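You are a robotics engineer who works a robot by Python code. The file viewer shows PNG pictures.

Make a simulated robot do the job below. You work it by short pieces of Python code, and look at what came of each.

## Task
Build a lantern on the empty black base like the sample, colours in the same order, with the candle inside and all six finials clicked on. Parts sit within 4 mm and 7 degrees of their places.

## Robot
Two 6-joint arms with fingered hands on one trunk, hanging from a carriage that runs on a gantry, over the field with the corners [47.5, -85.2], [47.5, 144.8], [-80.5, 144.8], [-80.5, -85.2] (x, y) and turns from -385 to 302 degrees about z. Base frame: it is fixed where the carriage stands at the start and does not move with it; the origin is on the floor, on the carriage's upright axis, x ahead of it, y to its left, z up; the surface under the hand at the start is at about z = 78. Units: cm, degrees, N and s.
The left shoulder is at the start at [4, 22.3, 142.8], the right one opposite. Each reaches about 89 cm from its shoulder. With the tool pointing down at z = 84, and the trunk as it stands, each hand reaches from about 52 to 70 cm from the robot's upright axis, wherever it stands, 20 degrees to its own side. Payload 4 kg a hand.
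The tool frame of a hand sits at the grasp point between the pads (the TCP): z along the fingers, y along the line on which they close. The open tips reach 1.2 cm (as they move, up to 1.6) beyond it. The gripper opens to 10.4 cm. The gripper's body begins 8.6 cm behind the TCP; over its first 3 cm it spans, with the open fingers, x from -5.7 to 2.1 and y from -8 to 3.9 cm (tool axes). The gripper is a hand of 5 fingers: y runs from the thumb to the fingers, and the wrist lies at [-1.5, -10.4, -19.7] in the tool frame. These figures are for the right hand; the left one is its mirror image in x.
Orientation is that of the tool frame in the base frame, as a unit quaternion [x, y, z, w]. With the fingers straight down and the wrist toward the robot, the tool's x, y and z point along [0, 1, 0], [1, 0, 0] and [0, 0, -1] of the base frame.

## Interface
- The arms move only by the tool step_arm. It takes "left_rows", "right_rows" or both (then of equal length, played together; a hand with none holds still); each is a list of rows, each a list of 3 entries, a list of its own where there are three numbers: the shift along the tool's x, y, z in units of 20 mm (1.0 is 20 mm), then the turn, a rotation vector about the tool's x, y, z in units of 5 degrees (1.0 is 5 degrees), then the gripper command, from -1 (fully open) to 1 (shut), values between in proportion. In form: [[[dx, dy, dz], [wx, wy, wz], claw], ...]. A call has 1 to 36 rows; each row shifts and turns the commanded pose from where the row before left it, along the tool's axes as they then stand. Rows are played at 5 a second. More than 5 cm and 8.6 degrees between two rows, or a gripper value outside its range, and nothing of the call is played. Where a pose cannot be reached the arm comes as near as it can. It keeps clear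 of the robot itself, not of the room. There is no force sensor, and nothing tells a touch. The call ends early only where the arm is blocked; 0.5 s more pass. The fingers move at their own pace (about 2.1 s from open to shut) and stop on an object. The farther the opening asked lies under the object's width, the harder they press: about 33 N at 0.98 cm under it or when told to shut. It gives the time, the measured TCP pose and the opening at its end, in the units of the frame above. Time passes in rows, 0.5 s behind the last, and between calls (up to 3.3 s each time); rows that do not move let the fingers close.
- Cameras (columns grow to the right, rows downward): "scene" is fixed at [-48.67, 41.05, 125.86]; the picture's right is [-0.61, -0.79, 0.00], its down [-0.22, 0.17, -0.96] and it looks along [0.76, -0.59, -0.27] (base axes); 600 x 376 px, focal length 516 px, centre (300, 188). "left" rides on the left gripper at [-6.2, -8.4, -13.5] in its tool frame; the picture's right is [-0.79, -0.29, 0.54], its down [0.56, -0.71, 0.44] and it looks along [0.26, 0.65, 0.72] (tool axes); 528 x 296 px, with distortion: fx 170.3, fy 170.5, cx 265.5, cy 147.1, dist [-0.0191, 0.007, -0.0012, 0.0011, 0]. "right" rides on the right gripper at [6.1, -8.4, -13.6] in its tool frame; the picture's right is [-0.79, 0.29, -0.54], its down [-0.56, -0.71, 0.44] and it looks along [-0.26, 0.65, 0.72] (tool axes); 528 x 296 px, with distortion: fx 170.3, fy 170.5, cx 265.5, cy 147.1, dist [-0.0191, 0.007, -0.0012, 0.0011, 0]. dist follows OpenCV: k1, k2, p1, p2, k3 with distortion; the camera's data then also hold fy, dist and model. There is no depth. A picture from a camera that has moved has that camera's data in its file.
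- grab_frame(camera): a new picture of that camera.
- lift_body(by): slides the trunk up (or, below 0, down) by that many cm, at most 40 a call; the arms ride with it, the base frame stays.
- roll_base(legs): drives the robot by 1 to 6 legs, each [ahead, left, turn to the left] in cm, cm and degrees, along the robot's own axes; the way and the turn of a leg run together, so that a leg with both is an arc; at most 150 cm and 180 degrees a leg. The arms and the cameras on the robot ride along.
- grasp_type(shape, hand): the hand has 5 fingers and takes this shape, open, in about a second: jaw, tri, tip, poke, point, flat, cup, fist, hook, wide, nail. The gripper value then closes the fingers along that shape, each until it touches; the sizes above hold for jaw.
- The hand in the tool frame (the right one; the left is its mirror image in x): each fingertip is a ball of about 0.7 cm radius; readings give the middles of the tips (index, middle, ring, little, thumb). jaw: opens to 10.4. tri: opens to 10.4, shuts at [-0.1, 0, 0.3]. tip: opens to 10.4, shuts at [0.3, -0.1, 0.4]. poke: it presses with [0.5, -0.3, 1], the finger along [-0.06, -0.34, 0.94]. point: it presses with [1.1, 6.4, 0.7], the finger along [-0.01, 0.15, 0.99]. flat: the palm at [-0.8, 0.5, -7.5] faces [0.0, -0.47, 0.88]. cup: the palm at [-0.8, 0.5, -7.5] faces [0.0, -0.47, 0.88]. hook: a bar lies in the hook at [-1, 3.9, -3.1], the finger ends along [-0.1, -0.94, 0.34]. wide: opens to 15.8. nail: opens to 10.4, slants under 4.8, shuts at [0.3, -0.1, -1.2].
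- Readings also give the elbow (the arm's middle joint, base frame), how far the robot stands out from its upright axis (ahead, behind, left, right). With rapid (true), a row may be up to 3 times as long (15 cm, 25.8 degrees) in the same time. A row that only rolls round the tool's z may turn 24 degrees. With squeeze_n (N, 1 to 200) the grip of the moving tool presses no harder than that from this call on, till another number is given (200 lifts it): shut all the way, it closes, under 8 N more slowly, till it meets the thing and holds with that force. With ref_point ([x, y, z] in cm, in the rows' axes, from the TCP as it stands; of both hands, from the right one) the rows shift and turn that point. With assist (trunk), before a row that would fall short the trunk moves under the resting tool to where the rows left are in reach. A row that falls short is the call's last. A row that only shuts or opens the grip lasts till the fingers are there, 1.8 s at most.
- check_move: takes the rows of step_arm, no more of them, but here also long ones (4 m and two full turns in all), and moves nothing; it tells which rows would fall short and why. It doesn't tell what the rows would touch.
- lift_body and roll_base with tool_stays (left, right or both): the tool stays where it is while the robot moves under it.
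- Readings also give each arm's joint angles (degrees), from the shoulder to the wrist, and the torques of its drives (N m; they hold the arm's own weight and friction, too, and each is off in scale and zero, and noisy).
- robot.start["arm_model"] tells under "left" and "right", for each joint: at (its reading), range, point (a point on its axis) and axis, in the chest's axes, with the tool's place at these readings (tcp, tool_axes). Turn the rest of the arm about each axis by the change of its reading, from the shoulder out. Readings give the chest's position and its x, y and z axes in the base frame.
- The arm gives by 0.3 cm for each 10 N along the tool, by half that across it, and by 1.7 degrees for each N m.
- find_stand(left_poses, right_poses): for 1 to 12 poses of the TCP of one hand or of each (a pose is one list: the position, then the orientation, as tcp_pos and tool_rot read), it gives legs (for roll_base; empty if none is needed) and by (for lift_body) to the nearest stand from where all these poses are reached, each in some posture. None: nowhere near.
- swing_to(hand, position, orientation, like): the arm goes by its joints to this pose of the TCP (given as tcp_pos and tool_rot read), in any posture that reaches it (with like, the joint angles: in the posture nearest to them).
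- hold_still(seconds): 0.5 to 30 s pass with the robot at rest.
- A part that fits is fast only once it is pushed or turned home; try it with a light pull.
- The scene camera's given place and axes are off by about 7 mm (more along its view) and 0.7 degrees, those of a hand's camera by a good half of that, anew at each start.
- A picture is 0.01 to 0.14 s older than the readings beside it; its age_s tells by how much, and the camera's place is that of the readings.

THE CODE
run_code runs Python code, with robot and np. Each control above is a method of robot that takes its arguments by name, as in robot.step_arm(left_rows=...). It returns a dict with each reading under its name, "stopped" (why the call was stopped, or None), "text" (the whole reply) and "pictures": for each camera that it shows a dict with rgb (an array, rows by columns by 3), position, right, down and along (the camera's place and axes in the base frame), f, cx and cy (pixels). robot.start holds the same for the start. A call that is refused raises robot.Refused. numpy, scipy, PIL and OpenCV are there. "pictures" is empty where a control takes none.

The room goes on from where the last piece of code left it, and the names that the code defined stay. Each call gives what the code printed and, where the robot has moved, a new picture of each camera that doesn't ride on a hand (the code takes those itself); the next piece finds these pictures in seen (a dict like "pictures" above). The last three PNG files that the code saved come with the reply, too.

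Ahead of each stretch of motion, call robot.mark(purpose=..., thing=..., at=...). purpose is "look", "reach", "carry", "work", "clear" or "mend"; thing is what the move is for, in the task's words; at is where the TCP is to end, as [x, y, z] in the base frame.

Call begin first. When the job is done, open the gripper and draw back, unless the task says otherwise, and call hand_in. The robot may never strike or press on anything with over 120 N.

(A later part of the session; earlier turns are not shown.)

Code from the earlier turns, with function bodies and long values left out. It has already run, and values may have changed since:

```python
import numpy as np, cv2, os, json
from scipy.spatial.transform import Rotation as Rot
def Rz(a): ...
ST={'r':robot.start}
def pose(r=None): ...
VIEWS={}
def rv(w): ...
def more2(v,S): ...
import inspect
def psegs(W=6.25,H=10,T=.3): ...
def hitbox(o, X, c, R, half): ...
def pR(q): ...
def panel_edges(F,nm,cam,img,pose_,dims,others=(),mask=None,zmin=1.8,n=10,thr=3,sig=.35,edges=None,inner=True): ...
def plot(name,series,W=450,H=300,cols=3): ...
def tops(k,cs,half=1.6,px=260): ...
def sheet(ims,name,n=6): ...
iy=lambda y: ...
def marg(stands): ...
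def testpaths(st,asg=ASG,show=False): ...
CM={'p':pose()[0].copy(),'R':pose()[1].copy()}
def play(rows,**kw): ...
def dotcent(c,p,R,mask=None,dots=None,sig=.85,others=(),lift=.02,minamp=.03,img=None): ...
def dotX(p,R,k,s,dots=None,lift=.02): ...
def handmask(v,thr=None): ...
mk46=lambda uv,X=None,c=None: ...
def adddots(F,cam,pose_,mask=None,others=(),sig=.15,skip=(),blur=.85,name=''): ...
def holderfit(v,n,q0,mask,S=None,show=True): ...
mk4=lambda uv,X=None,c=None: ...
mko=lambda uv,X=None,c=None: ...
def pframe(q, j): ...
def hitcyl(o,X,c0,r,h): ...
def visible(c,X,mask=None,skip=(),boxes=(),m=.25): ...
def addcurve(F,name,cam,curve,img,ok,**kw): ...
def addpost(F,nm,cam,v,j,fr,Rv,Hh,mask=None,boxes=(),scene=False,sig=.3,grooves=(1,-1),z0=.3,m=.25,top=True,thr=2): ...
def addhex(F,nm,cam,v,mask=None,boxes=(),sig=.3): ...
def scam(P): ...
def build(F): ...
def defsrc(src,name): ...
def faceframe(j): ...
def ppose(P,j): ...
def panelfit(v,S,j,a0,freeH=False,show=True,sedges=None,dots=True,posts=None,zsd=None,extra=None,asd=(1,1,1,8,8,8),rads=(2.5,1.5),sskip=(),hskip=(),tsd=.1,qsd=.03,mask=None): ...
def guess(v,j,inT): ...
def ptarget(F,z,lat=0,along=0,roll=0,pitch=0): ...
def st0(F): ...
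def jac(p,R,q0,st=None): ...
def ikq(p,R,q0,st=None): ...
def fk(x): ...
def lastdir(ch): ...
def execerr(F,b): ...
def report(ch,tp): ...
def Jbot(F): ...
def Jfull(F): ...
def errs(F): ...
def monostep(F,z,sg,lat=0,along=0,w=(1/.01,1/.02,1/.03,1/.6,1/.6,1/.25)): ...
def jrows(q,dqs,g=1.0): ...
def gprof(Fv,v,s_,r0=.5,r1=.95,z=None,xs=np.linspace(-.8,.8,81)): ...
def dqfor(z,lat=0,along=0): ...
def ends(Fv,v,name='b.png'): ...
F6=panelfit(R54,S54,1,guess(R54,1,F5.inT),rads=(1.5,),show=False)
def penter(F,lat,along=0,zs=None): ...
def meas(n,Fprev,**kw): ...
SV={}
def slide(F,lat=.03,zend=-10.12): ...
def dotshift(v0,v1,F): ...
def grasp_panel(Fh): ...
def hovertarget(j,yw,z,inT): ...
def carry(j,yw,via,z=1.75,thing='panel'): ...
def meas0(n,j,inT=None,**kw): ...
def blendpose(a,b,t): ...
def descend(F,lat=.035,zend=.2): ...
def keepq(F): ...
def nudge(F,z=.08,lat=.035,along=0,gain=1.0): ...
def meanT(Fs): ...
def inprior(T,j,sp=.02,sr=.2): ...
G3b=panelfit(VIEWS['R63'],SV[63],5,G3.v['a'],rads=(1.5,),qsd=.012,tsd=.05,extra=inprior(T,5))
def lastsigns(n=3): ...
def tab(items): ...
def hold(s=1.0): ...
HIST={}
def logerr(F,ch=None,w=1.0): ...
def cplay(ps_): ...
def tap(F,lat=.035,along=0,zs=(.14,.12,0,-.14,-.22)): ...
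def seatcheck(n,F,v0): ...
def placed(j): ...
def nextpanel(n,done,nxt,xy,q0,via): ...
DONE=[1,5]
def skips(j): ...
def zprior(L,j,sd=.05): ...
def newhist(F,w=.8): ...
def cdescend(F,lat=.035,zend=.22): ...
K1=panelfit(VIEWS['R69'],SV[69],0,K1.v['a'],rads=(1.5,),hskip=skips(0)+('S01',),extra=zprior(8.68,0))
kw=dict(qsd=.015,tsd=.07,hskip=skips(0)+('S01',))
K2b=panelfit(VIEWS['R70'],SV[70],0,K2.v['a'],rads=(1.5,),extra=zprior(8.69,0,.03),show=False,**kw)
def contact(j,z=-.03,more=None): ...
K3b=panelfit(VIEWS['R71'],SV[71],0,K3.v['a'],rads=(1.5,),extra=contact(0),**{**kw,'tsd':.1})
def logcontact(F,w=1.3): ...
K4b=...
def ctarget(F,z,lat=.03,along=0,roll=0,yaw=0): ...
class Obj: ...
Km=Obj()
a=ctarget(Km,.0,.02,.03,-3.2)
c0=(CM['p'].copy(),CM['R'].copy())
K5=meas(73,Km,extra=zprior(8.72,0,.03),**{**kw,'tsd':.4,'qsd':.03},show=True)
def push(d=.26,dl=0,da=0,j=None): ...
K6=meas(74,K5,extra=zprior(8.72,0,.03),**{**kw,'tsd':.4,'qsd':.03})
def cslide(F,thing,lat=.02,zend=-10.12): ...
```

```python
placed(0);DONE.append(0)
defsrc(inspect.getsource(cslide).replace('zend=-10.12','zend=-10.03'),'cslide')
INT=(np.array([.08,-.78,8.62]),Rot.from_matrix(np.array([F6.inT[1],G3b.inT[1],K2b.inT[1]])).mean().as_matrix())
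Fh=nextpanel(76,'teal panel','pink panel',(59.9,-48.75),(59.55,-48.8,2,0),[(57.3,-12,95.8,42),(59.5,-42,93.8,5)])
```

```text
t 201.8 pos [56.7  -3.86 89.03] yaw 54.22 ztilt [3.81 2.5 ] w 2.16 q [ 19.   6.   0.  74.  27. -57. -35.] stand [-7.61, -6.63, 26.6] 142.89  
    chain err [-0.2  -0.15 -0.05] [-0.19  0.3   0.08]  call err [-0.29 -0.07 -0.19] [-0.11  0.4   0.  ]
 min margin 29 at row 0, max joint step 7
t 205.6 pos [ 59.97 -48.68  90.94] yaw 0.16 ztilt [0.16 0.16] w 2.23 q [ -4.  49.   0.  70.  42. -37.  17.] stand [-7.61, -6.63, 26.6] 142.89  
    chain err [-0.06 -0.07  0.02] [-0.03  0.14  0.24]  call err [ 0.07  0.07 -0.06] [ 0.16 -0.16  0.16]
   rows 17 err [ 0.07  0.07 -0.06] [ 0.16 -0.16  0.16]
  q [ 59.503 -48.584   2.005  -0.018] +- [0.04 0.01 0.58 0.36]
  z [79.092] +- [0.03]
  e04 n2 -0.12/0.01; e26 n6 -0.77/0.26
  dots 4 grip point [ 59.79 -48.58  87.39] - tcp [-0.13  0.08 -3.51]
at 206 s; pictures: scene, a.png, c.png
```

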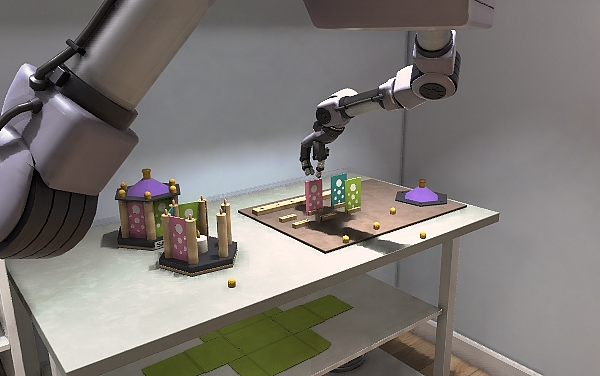

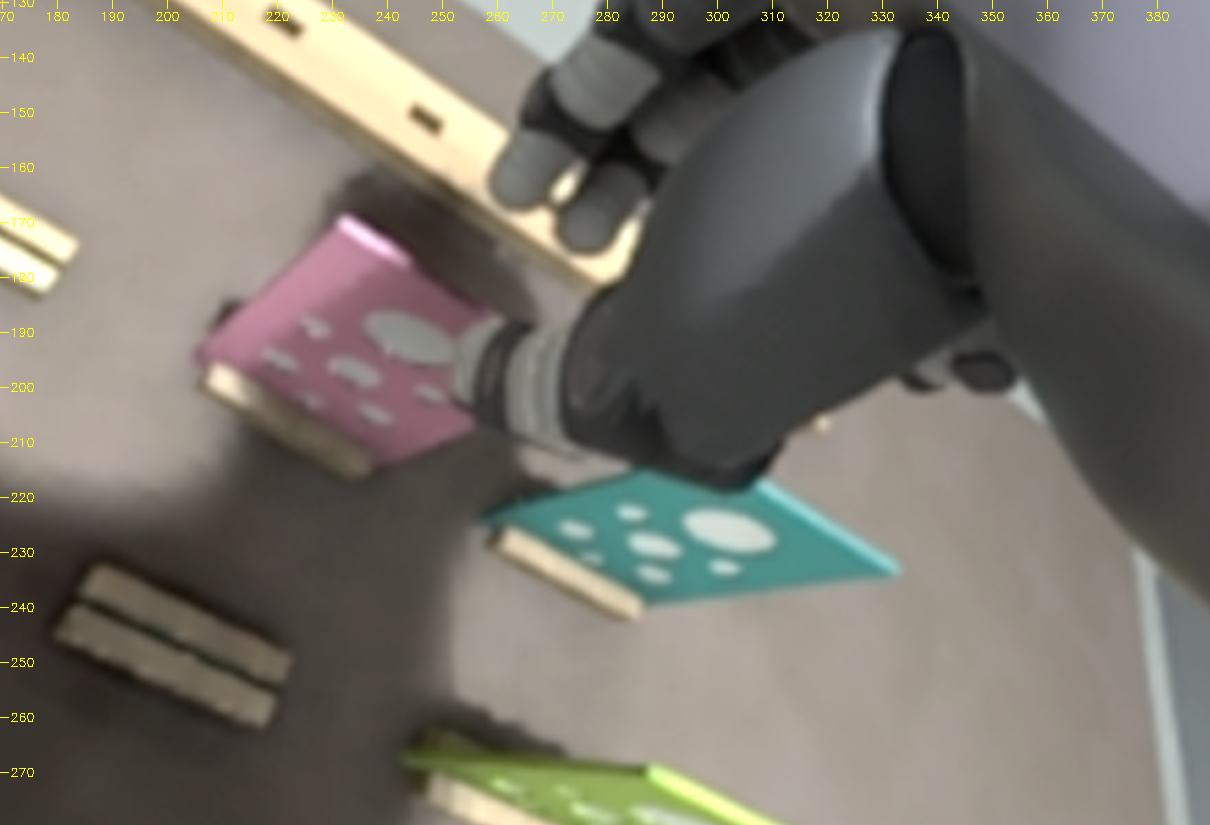

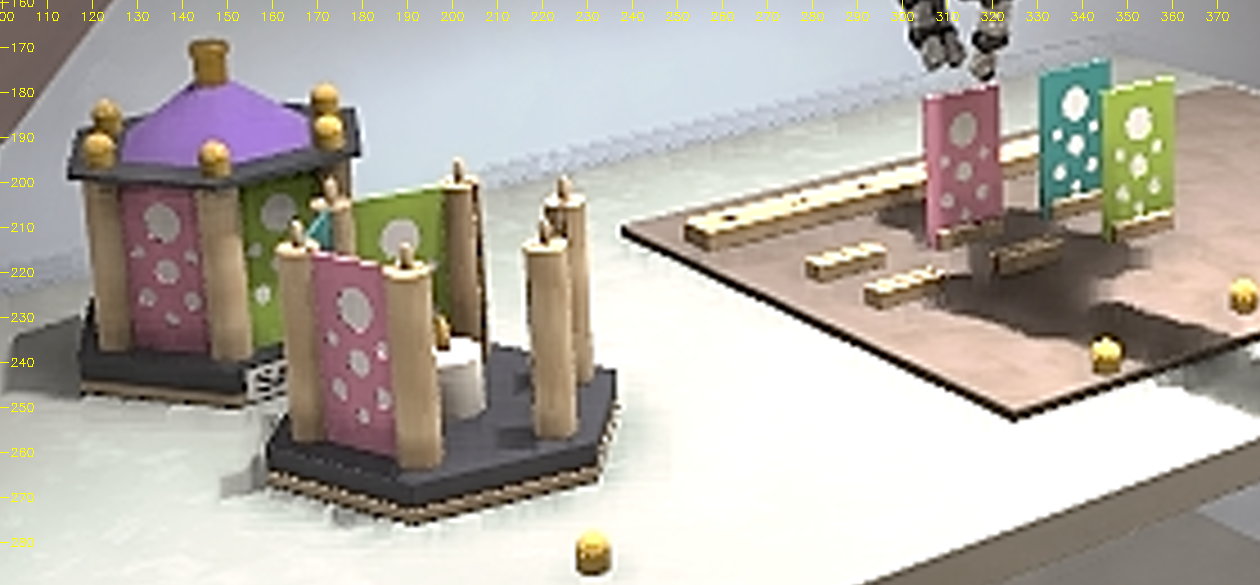

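```python
grasp_panel(Fh);Lg=pose()[0][2]-79.07
r=carry(4,-67.72,[(58.5,-35,96.5,.3),(56.3,-21,100.8,.8)],thing='pink panel')
if r:
    M1=meas0(77,4,hskip=skips(4),extra=zprior(Lg,4,.06));M1.draw(VIEWS['R77'],'a.png',(170,130,300,250),9,sel='H');M1.draw(SV[77],'c.png',(170,135,250,250),9,sel='S');print(Lg)
```

```text
t 207.8 pos [ 59.92 -48.83  87.68] yaw 0.16 ztilt [-0.16 -0.16] w 0.01 q [  1.  45.   0.  62.  41. -35.  10.] stand [-7.61, -6.63, 26.6] 142.89  
    chain err [-0.07 -0.3  -0.09] [-0.1   0.29  0.34]  call err [-0.   -0.23 -0.11] [-0.08  0.15  0.1 ]
   rows 4 err [ 0.05 -0.25 -0.07] [-0.16  0.16  0.16]
  tips [[0.56, 0.5, 0.48], [-1.04, 0.45, 0.42], [0.0, -0.71, 0.27]]
  clearance to pins 0.45
 min margin 16 at row 15, max joint step 12
t 211.2 pos [ 55.55 -14.03 100.83] yaw -64.32 ztilt [ 1.43 -4.72] w 0.01 q [ 26.  -5.   0.  74. -47. -99.  85.] stand [-7.61, -6.63, 26.6] 142.89  
    chain err [-0.13 -0.   -0.05] [-0.12  0.05  0.25]  call err [0.08 0.3  0.08] [-0.02 -0.24 -0.09]
   rows 15 err [0.08 0.3  0.08] [-0.02 -0.24 -0.09]
  H01 n12 -0.04/0.07; H67 n2 0.18/0.01; H04 n8 -0.11/0.08; H26 n12 -0.07/0.07; S01 n12 0.05/0.15; S15 n9 -0.03/0.12; S37 n10 -0.02/0.14; Hh0 n8 -0.02/0.10; Hh3 n6 -0.07/0.08; Hh4 n5 -0.11/0.05; Hh5 n6 0.02/0.18; Hp4s3 n10 -0.19/0.15; Hp4s9 n9 -0.08/0.09; Hp4t1 n2 -0.14/0.03; Hp4g-1 n8 0.18/0.04; Hp4t-1 n2 -0.05/0.01; Hp4o n2 0.21/0.25; Hp4f n2 -0.40/0.49; Sp4s5 n9 -0.04/0.22; Sp4f n2 0.31/0.03; Hp5s1 n10 0.09/0.06; Hp5s8 n4 -0.06/0.05; Hp5t1 n2 0.23/0.55; Hp5o n2 0.12/0.06; Hp5f n2 0.08/0.18; Sp5s3 n10 0.11/0.23; Sp5g1 n7 -0.20/0.07
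  dots [1, 3, 4, 5, 6] [ 0.    0.08  0.13  0.01  0.2   0.16  0.21 -0.06 -0.01  0.11]
   d [-0.04 -0.08 -0.1   0.02  0.03  0.07] +- [0.03 0.03 0.03 0.08 0.08 0.1 ]
   a [-0.09  0.14  1.67  0.85 -0.21 -0.19] +- [0.02 0.02 0.03 0.17 0.16 0.27]
   q4 [ 0.04  0.03 -1.54 -0.06 -0.01] +- [0.02 0.02 1.1  0.09 0.09]
   q5 [ 0.05  0.    1.02  0.03 -0.07] +- [0.02 0.02 1.4  0.09 0.09]
  grooves x [[-0.01, -0.0, 0.01], [0.02, 0.03, 0.03]] bottoms y [-3.1   3.17] | corners [[-0.1, -2.92, 1.62], [-0.08, 3.19, 1.71]]
  ERR lat,along,z [-0.1   0.1   1.68] rot [ 0.85 -0.21  0.11] in tool [ 0.17 -0.78  8.67] [-0.03  0.08 -1.  ]
  bottom - chain [ 0.11 -0.31 -0.16] torques [12.33, -0.39, 0.38, 8.7, -1.07, 0.13, 0.02]
8.610000000000014
at 211 s; pictures: scene, b.png, a.png, c.png
```

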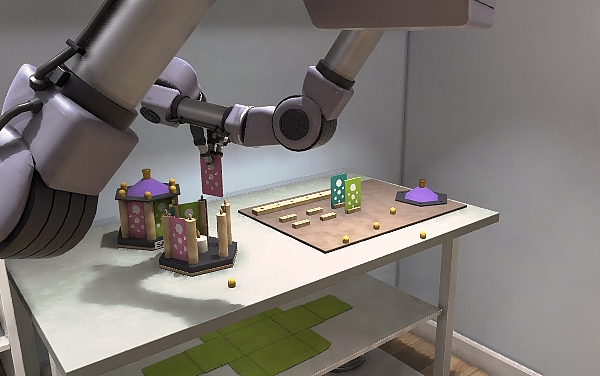

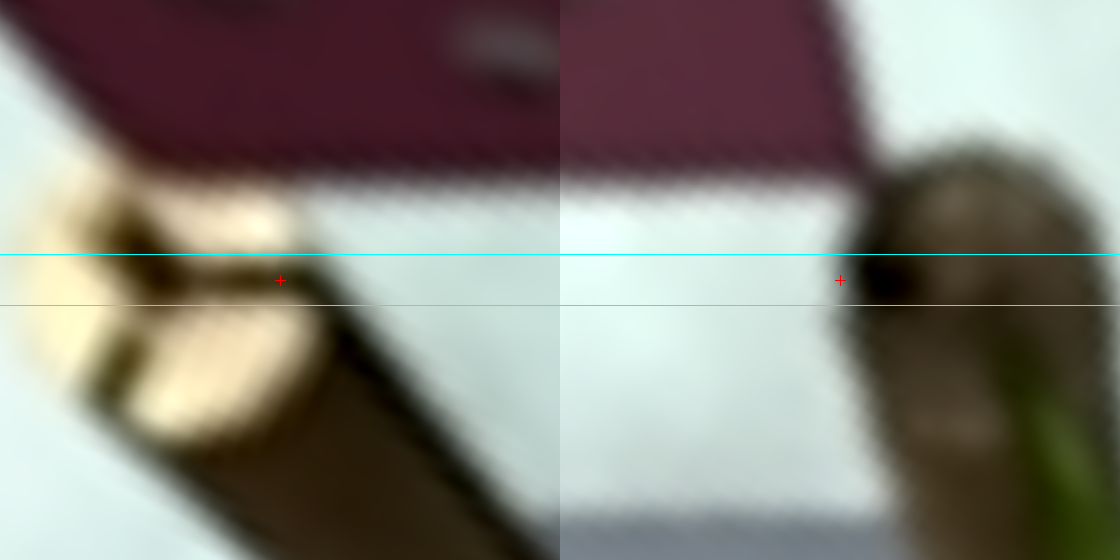

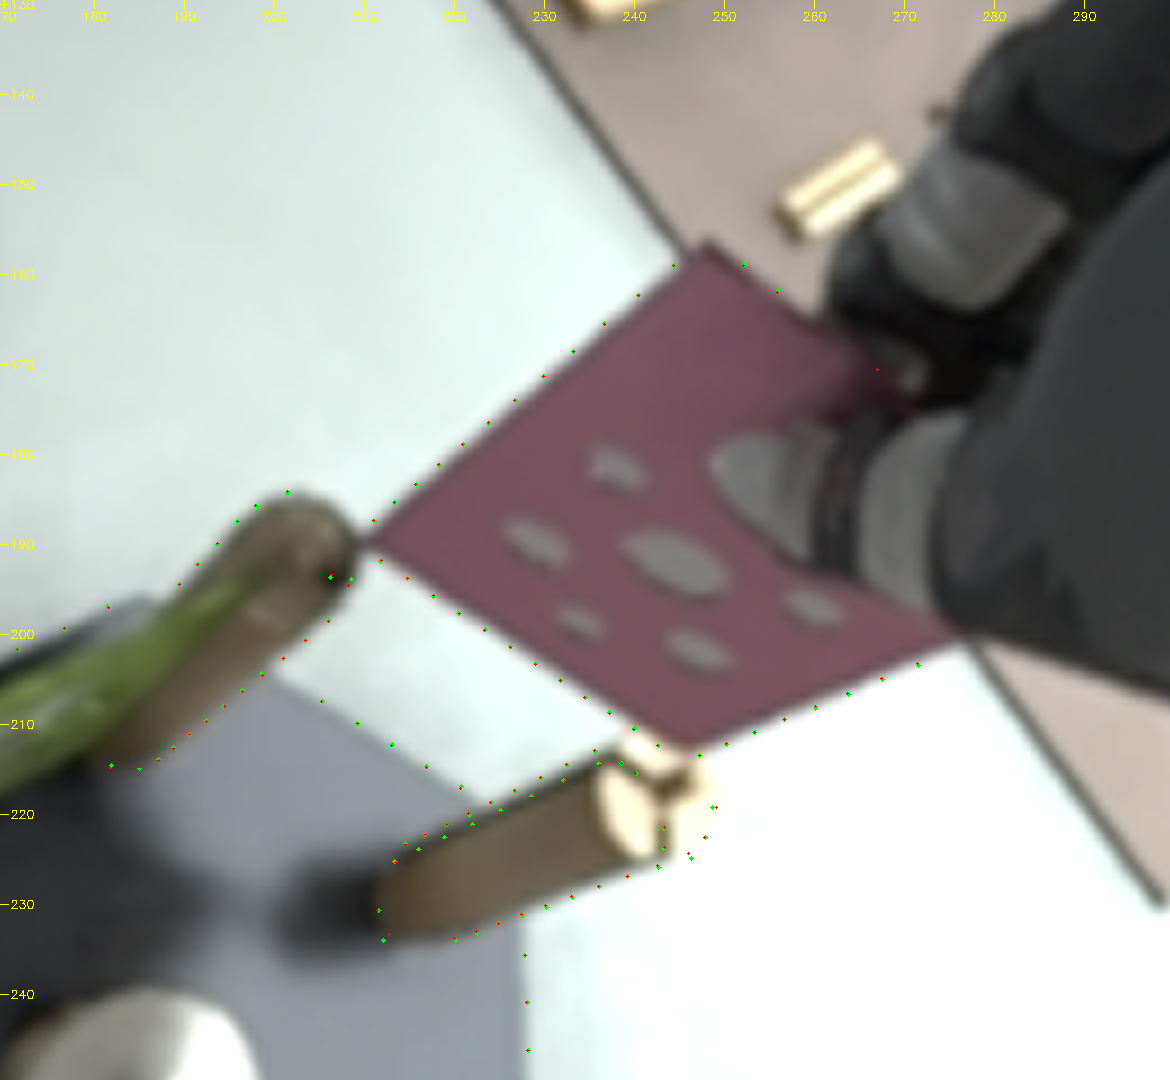

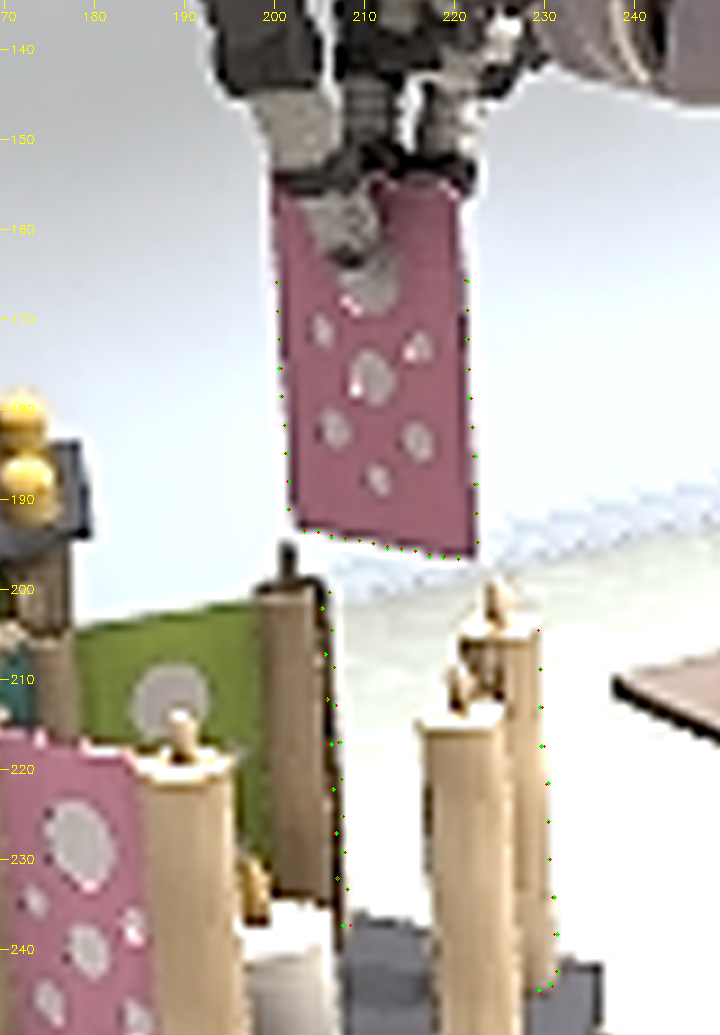

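```python
def cdescend(F,lat=.03,zend=.2,along=-.03):
    z0=errs(F)[2];a=ctarget(F,max(z0-.1,1.6),lat,along);c0=(CM['p'].copy(),CM['R'].copy())
    cplay([blendpose(c0,a,.5),blendpose(c0,a,.95)]+[ctarget(F,z,lat,along) for z in (1.35,.95,.55,zend+.1,zend)])
keepq(M1);newhist(M1,1.2);cdescend(M1)
kw=dict(qsd=.015,tsd=.07,hskip=skips(4))
M2=meas(78,M1,extra=zprior(M1.inT[0][2],4,.03),**kw);print(dotshift(VIEWS['R77'],VIEWS['R78'],M1));logerr(M2,w=2)
```

```text
hist [array([ 0.07, -0.16, -0.1 ]), array([ 0.11, -0.31, -0.16])]
t 213.0 pos [ 55.37 -14.19  99.21] yaw -64.32 ztilt [ 0.62 -4.79] w 0.01 q [ 26.  -4.   0.  71. -46. -98.  86.] stand [-7.61, -6.63, 26.6] 142.89  
    chain err [-0.3   0.05 -0.16] [-0.12  0.03  0.11]  call err [-0.17  0.05 -0.11] [ 0.   -0.02 -0.14]
  grooves x [[-0.01, 0.01, 0.03], [0.02, 0.03, 0.04]] bottoms y [-3.1   3.17] | corners [[-0.01, -3.05, 0.06], [0.01, 3.06, 0.09]]
  ERR lat,along,z [-0.02 -0.03  0.09] rot [ 0.25 -0.03  0.02] in tool [ 0.19 -0.78  8.68] [-0.03  0.08 -1.  ]
  bottom - chain [ 0.05 -0.25 -0.23] torques [12.44, -0.91, 0.57, 8.67, -1.18, 0.18, 0.08]
{1: [0.01, -0.01], 3: [0.06, 0.04], 4: [-0.01, 0.05], 5: [-0.03, -0.03], 6: [-0.03, 0.06]}
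at 213 s; pictures: scene, b.png
```

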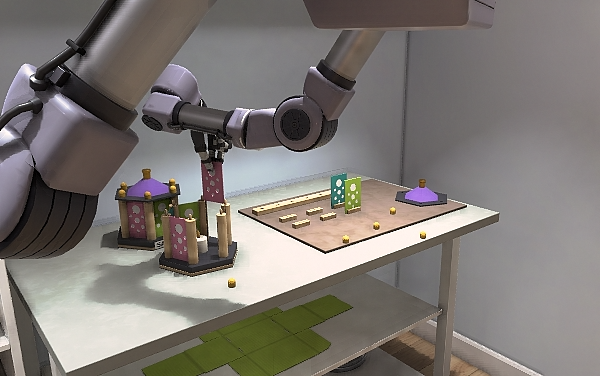

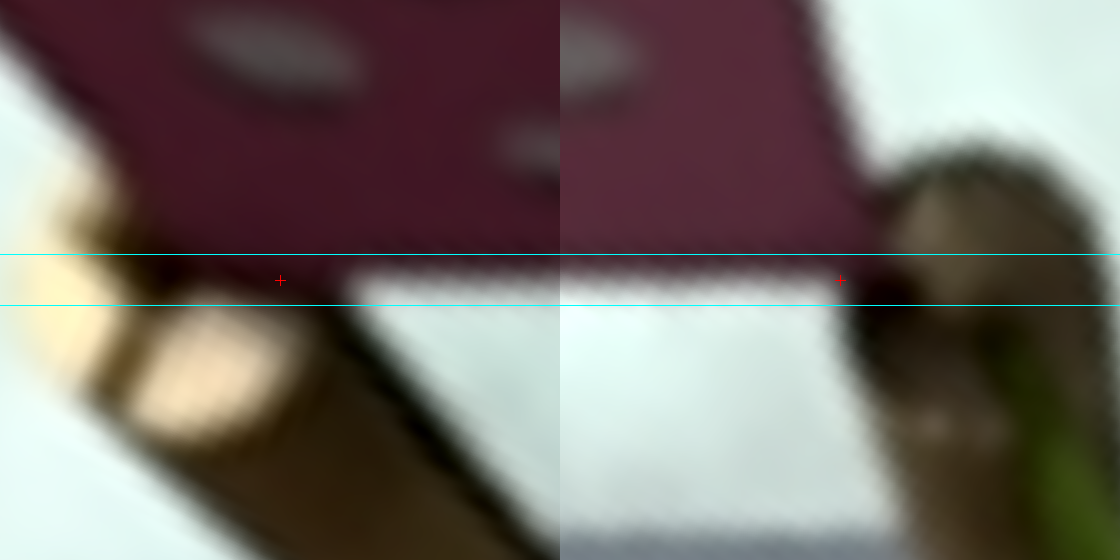

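```python
tap(M2,lat=.03,zs=(.13,.06,-.07,-.15))
M3=meas(79,M2,extra=zprior(M1.inT[0][2],4,.03),**{**kw,'tsd':.2});print(dotshift(VIEWS['R78'],VIEWS['R79'],M1))
```

```text
t 214.0 pos [ 55.71 -14.28  99.1 ] yaw -64.32 ztilt [ 0.48 -5.18] w 0.01 q [ 26.  -4.   0.  70. -46. -98.  87.] stand [-7.61, -6.63, 26.6] 142.9  
    chain err [-0.02 -0.04  0.03] [-0.45 -0.01  0.08]  call err [ 0.28 -0.09  0.19] [-0.32 -0.04 -0.03]
  grooves x [[-0.02, 0.0, 0.02], [0.05, 0.05, 0.06]] bottoms y [-3.11  3.24] | corners [[0.1, -2.88, -0.06], [0.14, 3.23, -0.02]]
  ERR lat,along,z [ 0.09  0.12 -0.03] rot [ 0.38 -0.24  0.15] in tool [ 0.25 -0.77  8.67] [-0.04  0.08 -1.  ]
  bottom - chain [ 0.14 -0.15 -0.06] torques [11.65, -0.4, 0.63, 7.26, -0.73, 0.25, 0.04]
{1: [-0.0, -0.24], 3: [-0.01, -0.29], 4: [-0.05, -0.19], 5: [-0.03, -0.33], 6: [-0.2, -0.29]}
at 214 s; pictures: scene, b.png
```

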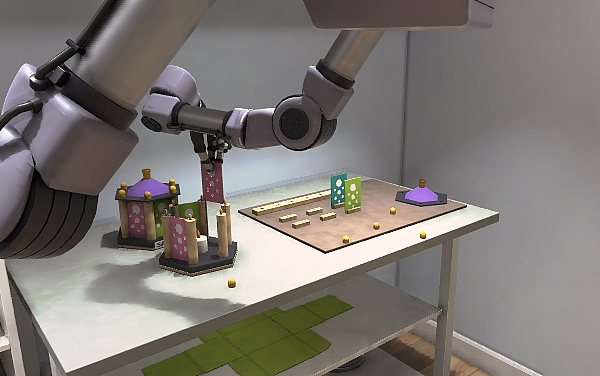

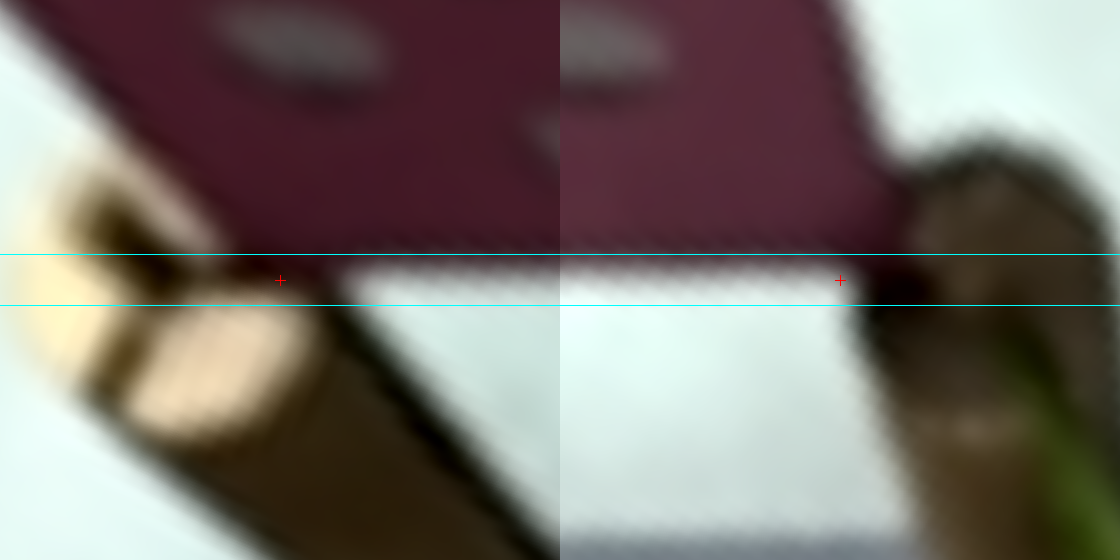

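```python
robot.mark(purpose='mend',thing='pink panel',at=[55.45,-14.2,89.0])
M3.mid=M1.mid.copy();M3.gyaw=M1.gyaw;logcontact(M3,2);print([h[0] for h in HIST[4]])
M2.inT=blendpose(M2.inT,M3.inT,.4);M2.mid=M1.mid.copy()
tap(M2,lat=.02,along=-.01,zs=(.05,.15,.12,0,-.11,-.15))
M4=meas(80,M2,extra=zprior(M1.inT[0][2],4,.03),**{**kw,'tsd':.2});print(dotshift(VIEWS['R78'],VIEWS['R80'],M1))
```

```text
[array([ 0.07, -0.16, -0.1 ]), array([ 0.11, -0.31, -0.16]), array([ 0.05, -0.25, -0.23]), array([ 0.14, -0.15, -0.06])]
t 215.4 pos [ 55.56 -14.45  98.89] yaw -64.21 ztilt [ 0.45 -5.06] w 0.01 q [ 26.  -4.   0.  70. -46. -98.  87.] stand [-7.61, -6.63, 26.6] 142.89  
    chain err [-0.13 -0.24 -0.17] [-0.23 -0.14  0.14]  call err [-0.12 -0.2  -0.2 ] [ 0.21 -0.13  0.06]
  grooves x [[-0.01, 0.0, 0.02], [0.02, 0.03, 0.04]] bottoms y [-3.09  3.19] | corners [[0.05, -3.08, -0.17], [0.07, 3.03, -0.19]]
  ERR lat,along,z [ 0.04 -0.08 -0.17] rot [-0.19 -0.14  0.05] in tool [ 0.19 -0.79  8.67] [-0.03  0.08 -1.  ]
  bottom - chain [ 0.13 -0.26 -0.18] torques [12.47, 0.02, 0.84, 8.37, -1.15, 0.2, 0.11]
{1: [-0.02, 0.01], 3: [-0.1, -0.06], 4: [0.02, 0.01], 5: [0.0, 0.04], 6: [0.0, -0.0]}
at 215 s; pictures: scene, b.png
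```

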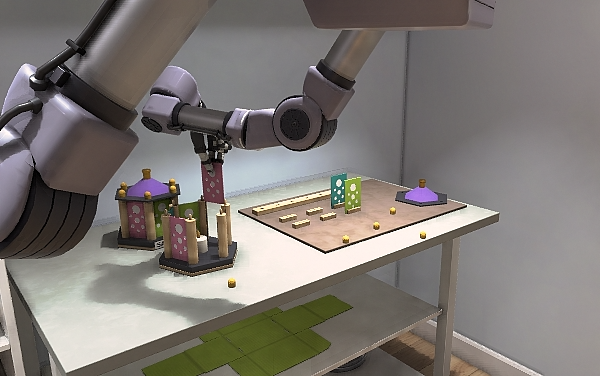

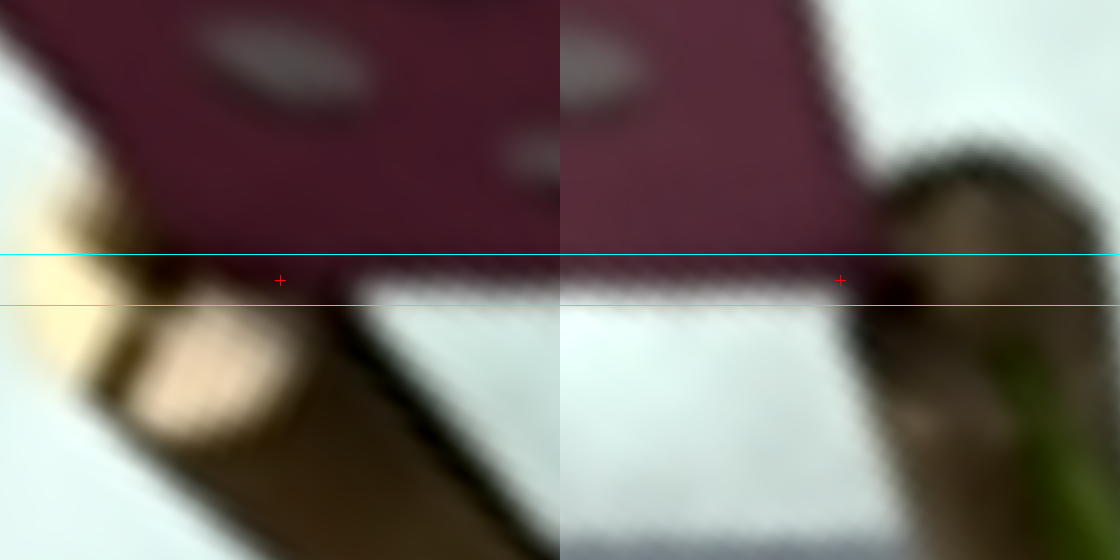

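```python
M4.mid=M1.mid.copy();logerr(M4,w=2);cslide(M4,'pink panel');seatcheck(81,M4,VIEWS['R80'])
```

```text
t 217.8 pos [ 55.75 -14.22  89.23] yaw -64.21 ztilt [ 0.45 -5.06] w 0.01 q [ 26.  -4.   0.  52. -45. -85. 100.] stand [-7.61, -6.63, 26.6] 142.89  
    chain err [ 0.04 -0.01  0.05] [-0.32  0.03  0.21]  call err [0.15 0.27 0.22] [-0.09  0.17  0.07]
  torques [12.05, 0.48, 0.46, 7.99, -1.09, -0.08, 0.09]
  bottom z by reading 0.12 {1: [-0.13, 0.14], 3: [-0.06, 0.12], 4: [-0.1, 0.34], 5: [-0.22, 0.22], 6: [-0.32, 0.59]}
at 218 s; pictures: scene, a.png, c.png
```

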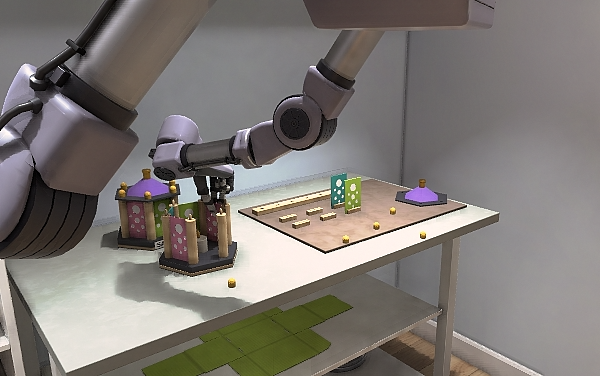

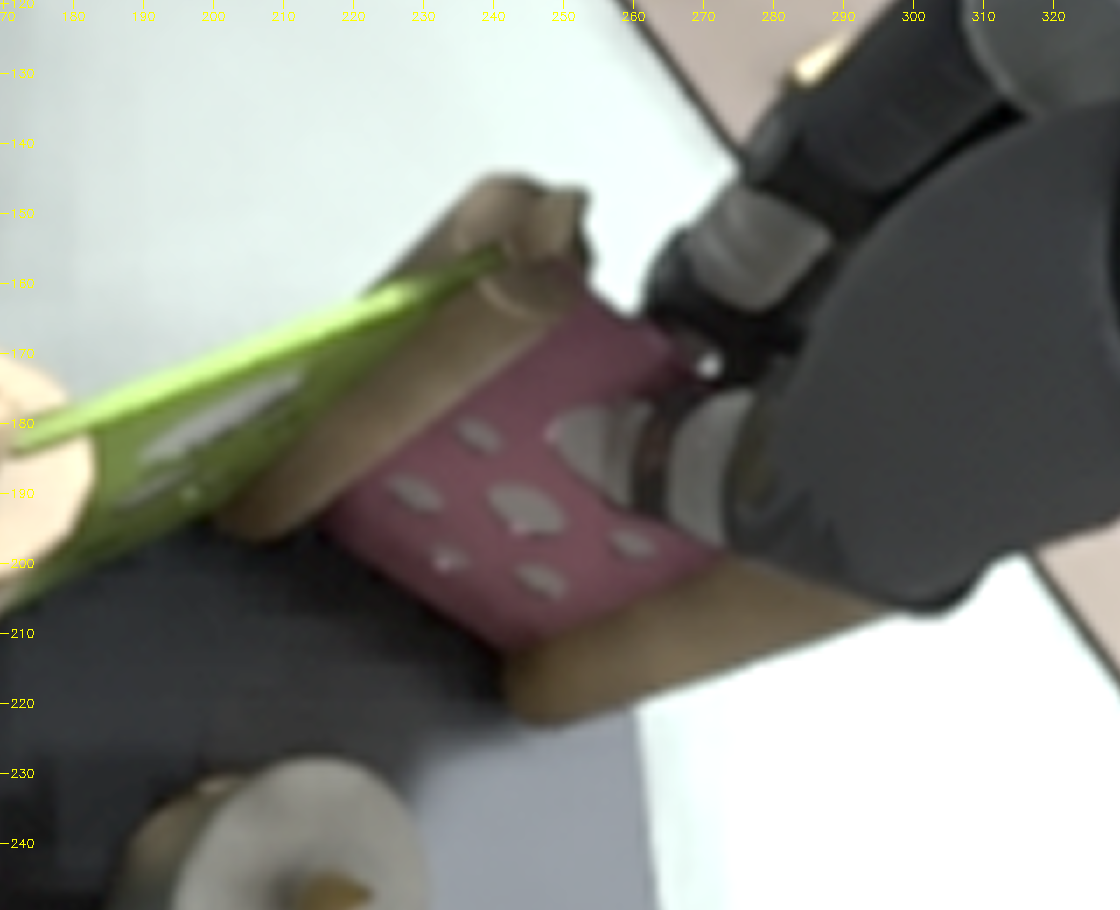

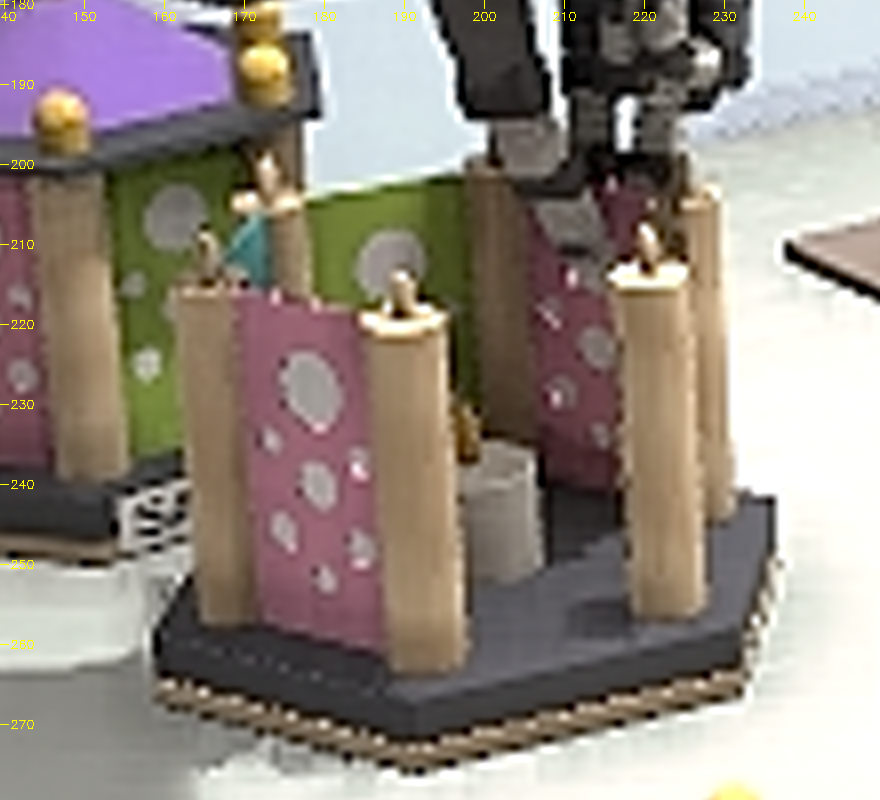

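```python
placed(4);DONE.append(4)
Fh=nextpanel(82,'pink panel','teal panel',(59.9,-57.95),(59.5,-58.0,2,0),[(56.5,-22,95.3,-50),(59.5,-51,93.5,-4)])
```

```text
t 219.3 pos [ 55.73 -14.26  89.18] yaw -64.21 ztilt [ 0.45 -5.06] w 2.21 q [ 26.  -4.   0.  52. -45. -84. 100.] stand [-7.61, -6.63, 26.6] 142.89  
    chain err [ 0.02 -0.05 -0.  ] [-0.32  0.03  0.21]  call err [-0.02 -0.04 -0.05] [0. 0. 0.]
 min margin 19 at row 2, max joint step 15
t 223.1 pos [ 59.61 -58.06  90.98] yaw -0.16 ztilt [-0.08 -0.08] w 2.23 q [  1.  54.   0.  53.  65. -34.  -8.] stand [-7.61, -6.63, 26.6] 142.89  
    chain err [-0.1  -0.13  0.22] [-0.4   0.12  0.05]  call err [-0.29 -0.11 -0.02] [-0.08  0.08 -0.16]
   rows 17 err [-0.29 -0.11 -0.02] [-0.08  0.08 -0.16]
  q [ 59.469 -58.198   2.383  -0.116] +- [0.04 0.01 0.56 0.36]
  z [79.104] +- [0.03]
  e04 n2 -0.11/0.07; e26 n10 -0.04/0.09
  dots 4 grip point [ 59.81 -58.2   87.4 ] - tcp [ 0.22 -0.16 -3.54]
at 223 s; pictures: scene, a.png, c.png
```

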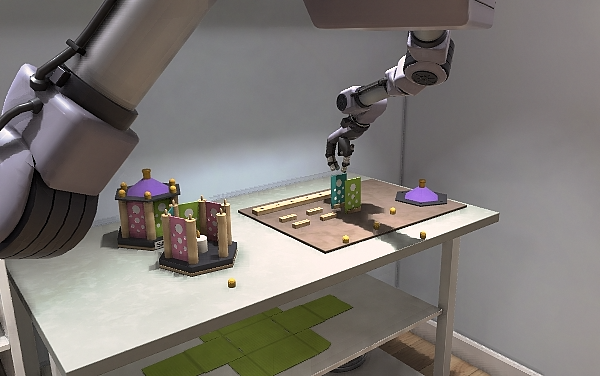

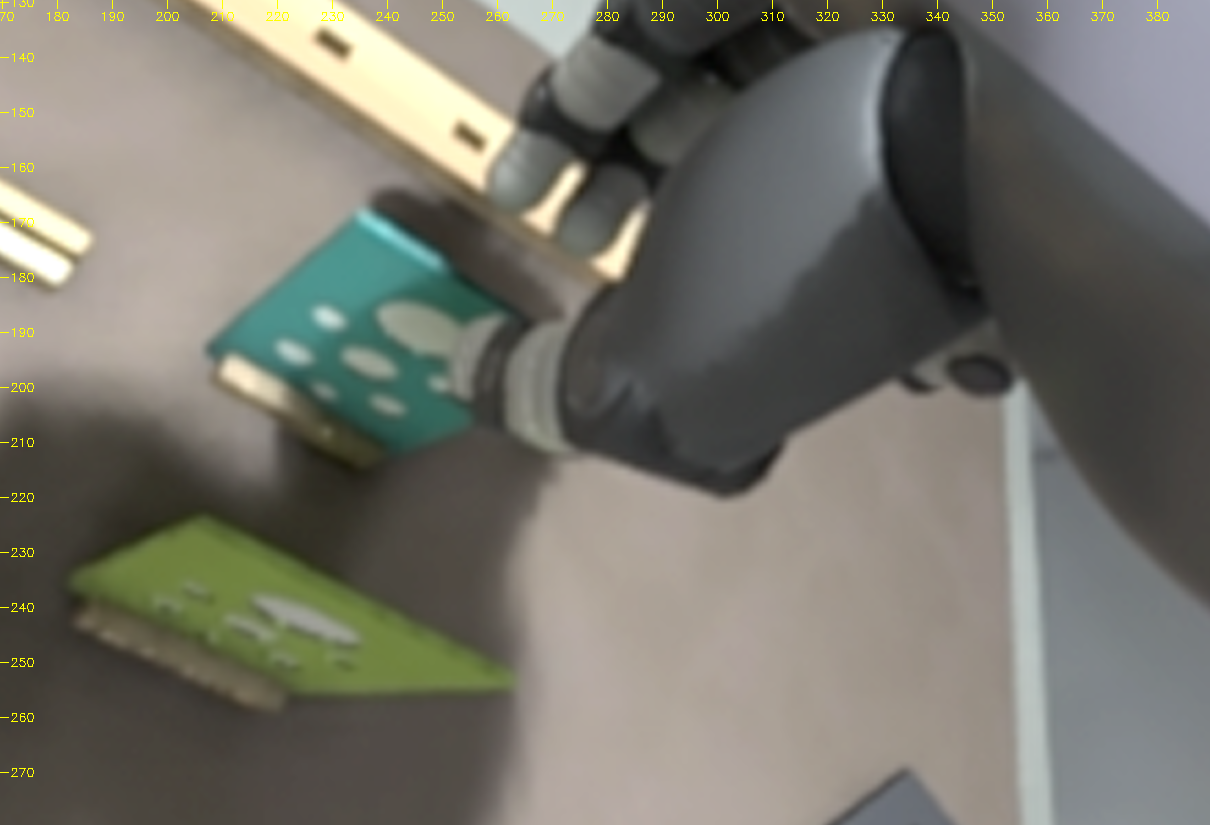

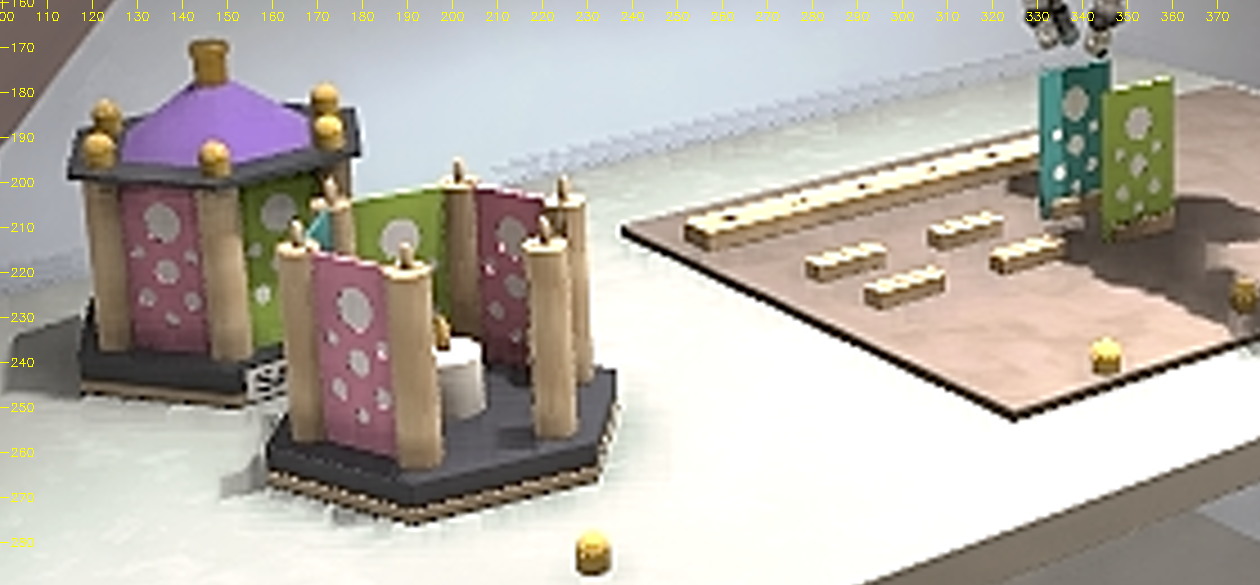

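```python
grasp_panel(Fh);Lg=pose()[0][2]-79.04
r=carry(3,52.28,[(58.8,-48,93.2,.12),(51.5,-22,101.0,.8)],thing='teal panel')
if r:
    N1=meas0(83,3,hskip=skips(3),extra=zprior(Lg,3,.06));N1.draw(VIEWS['R83'],'a.png',(170,130,300,250),9,sel='H');N1.draw(SV[83],'c.png',(180,135,260,270),8,sel='S');print(Lg)
```

```text
t 225.4 pos [ 59.99 -58.07  87.63] yaw -0.16 ztilt [-0.08 -0.08] w 0.01 q [ 13.  50.   0.  38.  68. -34. -23.] stand [-7.61, -6.63, 26.6] 142.89  
    chain err [-0.03 -0.    0.06] [-0.46  0.2  -0.12]  call err [ 0.08  0.15 -0.16] [-0.06  0.09 -0.18]
   rows 4 err [ 0.1   0.13 -0.12] [-0.08  0.08 -0.16]
  tips [[0.65, 0.49, 0.43], [-1.03, 0.47, 0.42], [0.03, -0.78, 0.29]]
  clearance to pins 0.45
 min margin 21 at row 0, max joint step 10
t 229.3 pos [ 49.18 -13.59 100.82] yaw 55.89 ztilt [3.71 3.89] w 0.01 q [ -1.  26.   0. 115.  40. -71. -18.] stand [-7.61, -6.63, 26.6] 142.89  
    chain err [-0.08 -0.06 -0.2 ] [ 0.03 -0.04 -0.01]  call err [-0.19 -0.19  0.07] [ 0.5  -0.24  0.11]
   rows 17 err [-0.19 -0.19  0.07] [ 0.5  -0.24  0.11]
  H23 n11 0.09/0.27; H45 n2 -0.13/0.57; H04 n11 -0.03/0.24; H26 n8 -0.12/0.29; S23 n8 -0.06/0.23; S04 n10 0.02/0.15; S26 n8 0.02/0.14; Hh1 n2 0.15/0.02; Hh4 n4 -0.00/0.06; Hp3s9 n10 -0.06/0.10; Hp3s4 n9 0.05/0.20; Hp3o n2 -0.19/0.05; Hp3f n5 0.17/0.12; Sp3s7 n10 0.02/0.14; Sp3s1 n9 -0.08/0.28; Sp3f n4 0.51/0.32; Hp4s6 n5 -0.09/0.47; Hp4s1 n7 0.46/0.06; Hp4g1 n7 -0.06/0.36; Hp4t1 n2 -0.01/0.17; Hp4o n2 -0.26/0.10; Hp4f n3 -0.01/0.13; Sp4s5 n10 -0.06/0.20; Sp4f n2 -0.01/0.08
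  dots [1, 2, 4, 5, 6] [-0.01  0.09 -0.05 -0.03  0.1   0.13 -0.03 -0.02  0.13  0.18]
   d [-0.02  0.04 -0.03 -0.09  0.02  0.  ] +- [0.04 0.03 0.05 0.08 0.1  0.11]
   a [ 0.45  0.44  1.87  3.06 -0.55  1.55] +- [0.02 0.03 0.05 0.19 0.18 0.23]
   q3 [ 0.04 -0.04 -0.    0.01  0.01] +- [0.02 0.02 1.5  0.09 0.09]
   q4 [ 0.03  0.03 -0.59  0.   -0.01] +- [0.02 0.02 1.24 0.09 0.1 ]
  grooves x [[0.01, 0.01, 0.01], [-0.04, -0.05, -0.05]] bottoms y [-3.09  3.15] | corners [[0.54, -2.61, 1.71], [0.37, 3.49, 2.03]]
  ERR lat,along,z [0.47 0.41 1.88] rot [ 3.06 -0.55  1.03] in tool [-0.51 -1.04  8.59] [ 0.04  0.1  -0.99]
  bottom - chain [ 0.13 -0.13 -0.15] torques [7.22, 10.19, 0.52, 8.11, -0.39, 1.31, 0.1]
8.58999999999999
at 229 s; pictures: scene, b.png, a.png, c.png
```

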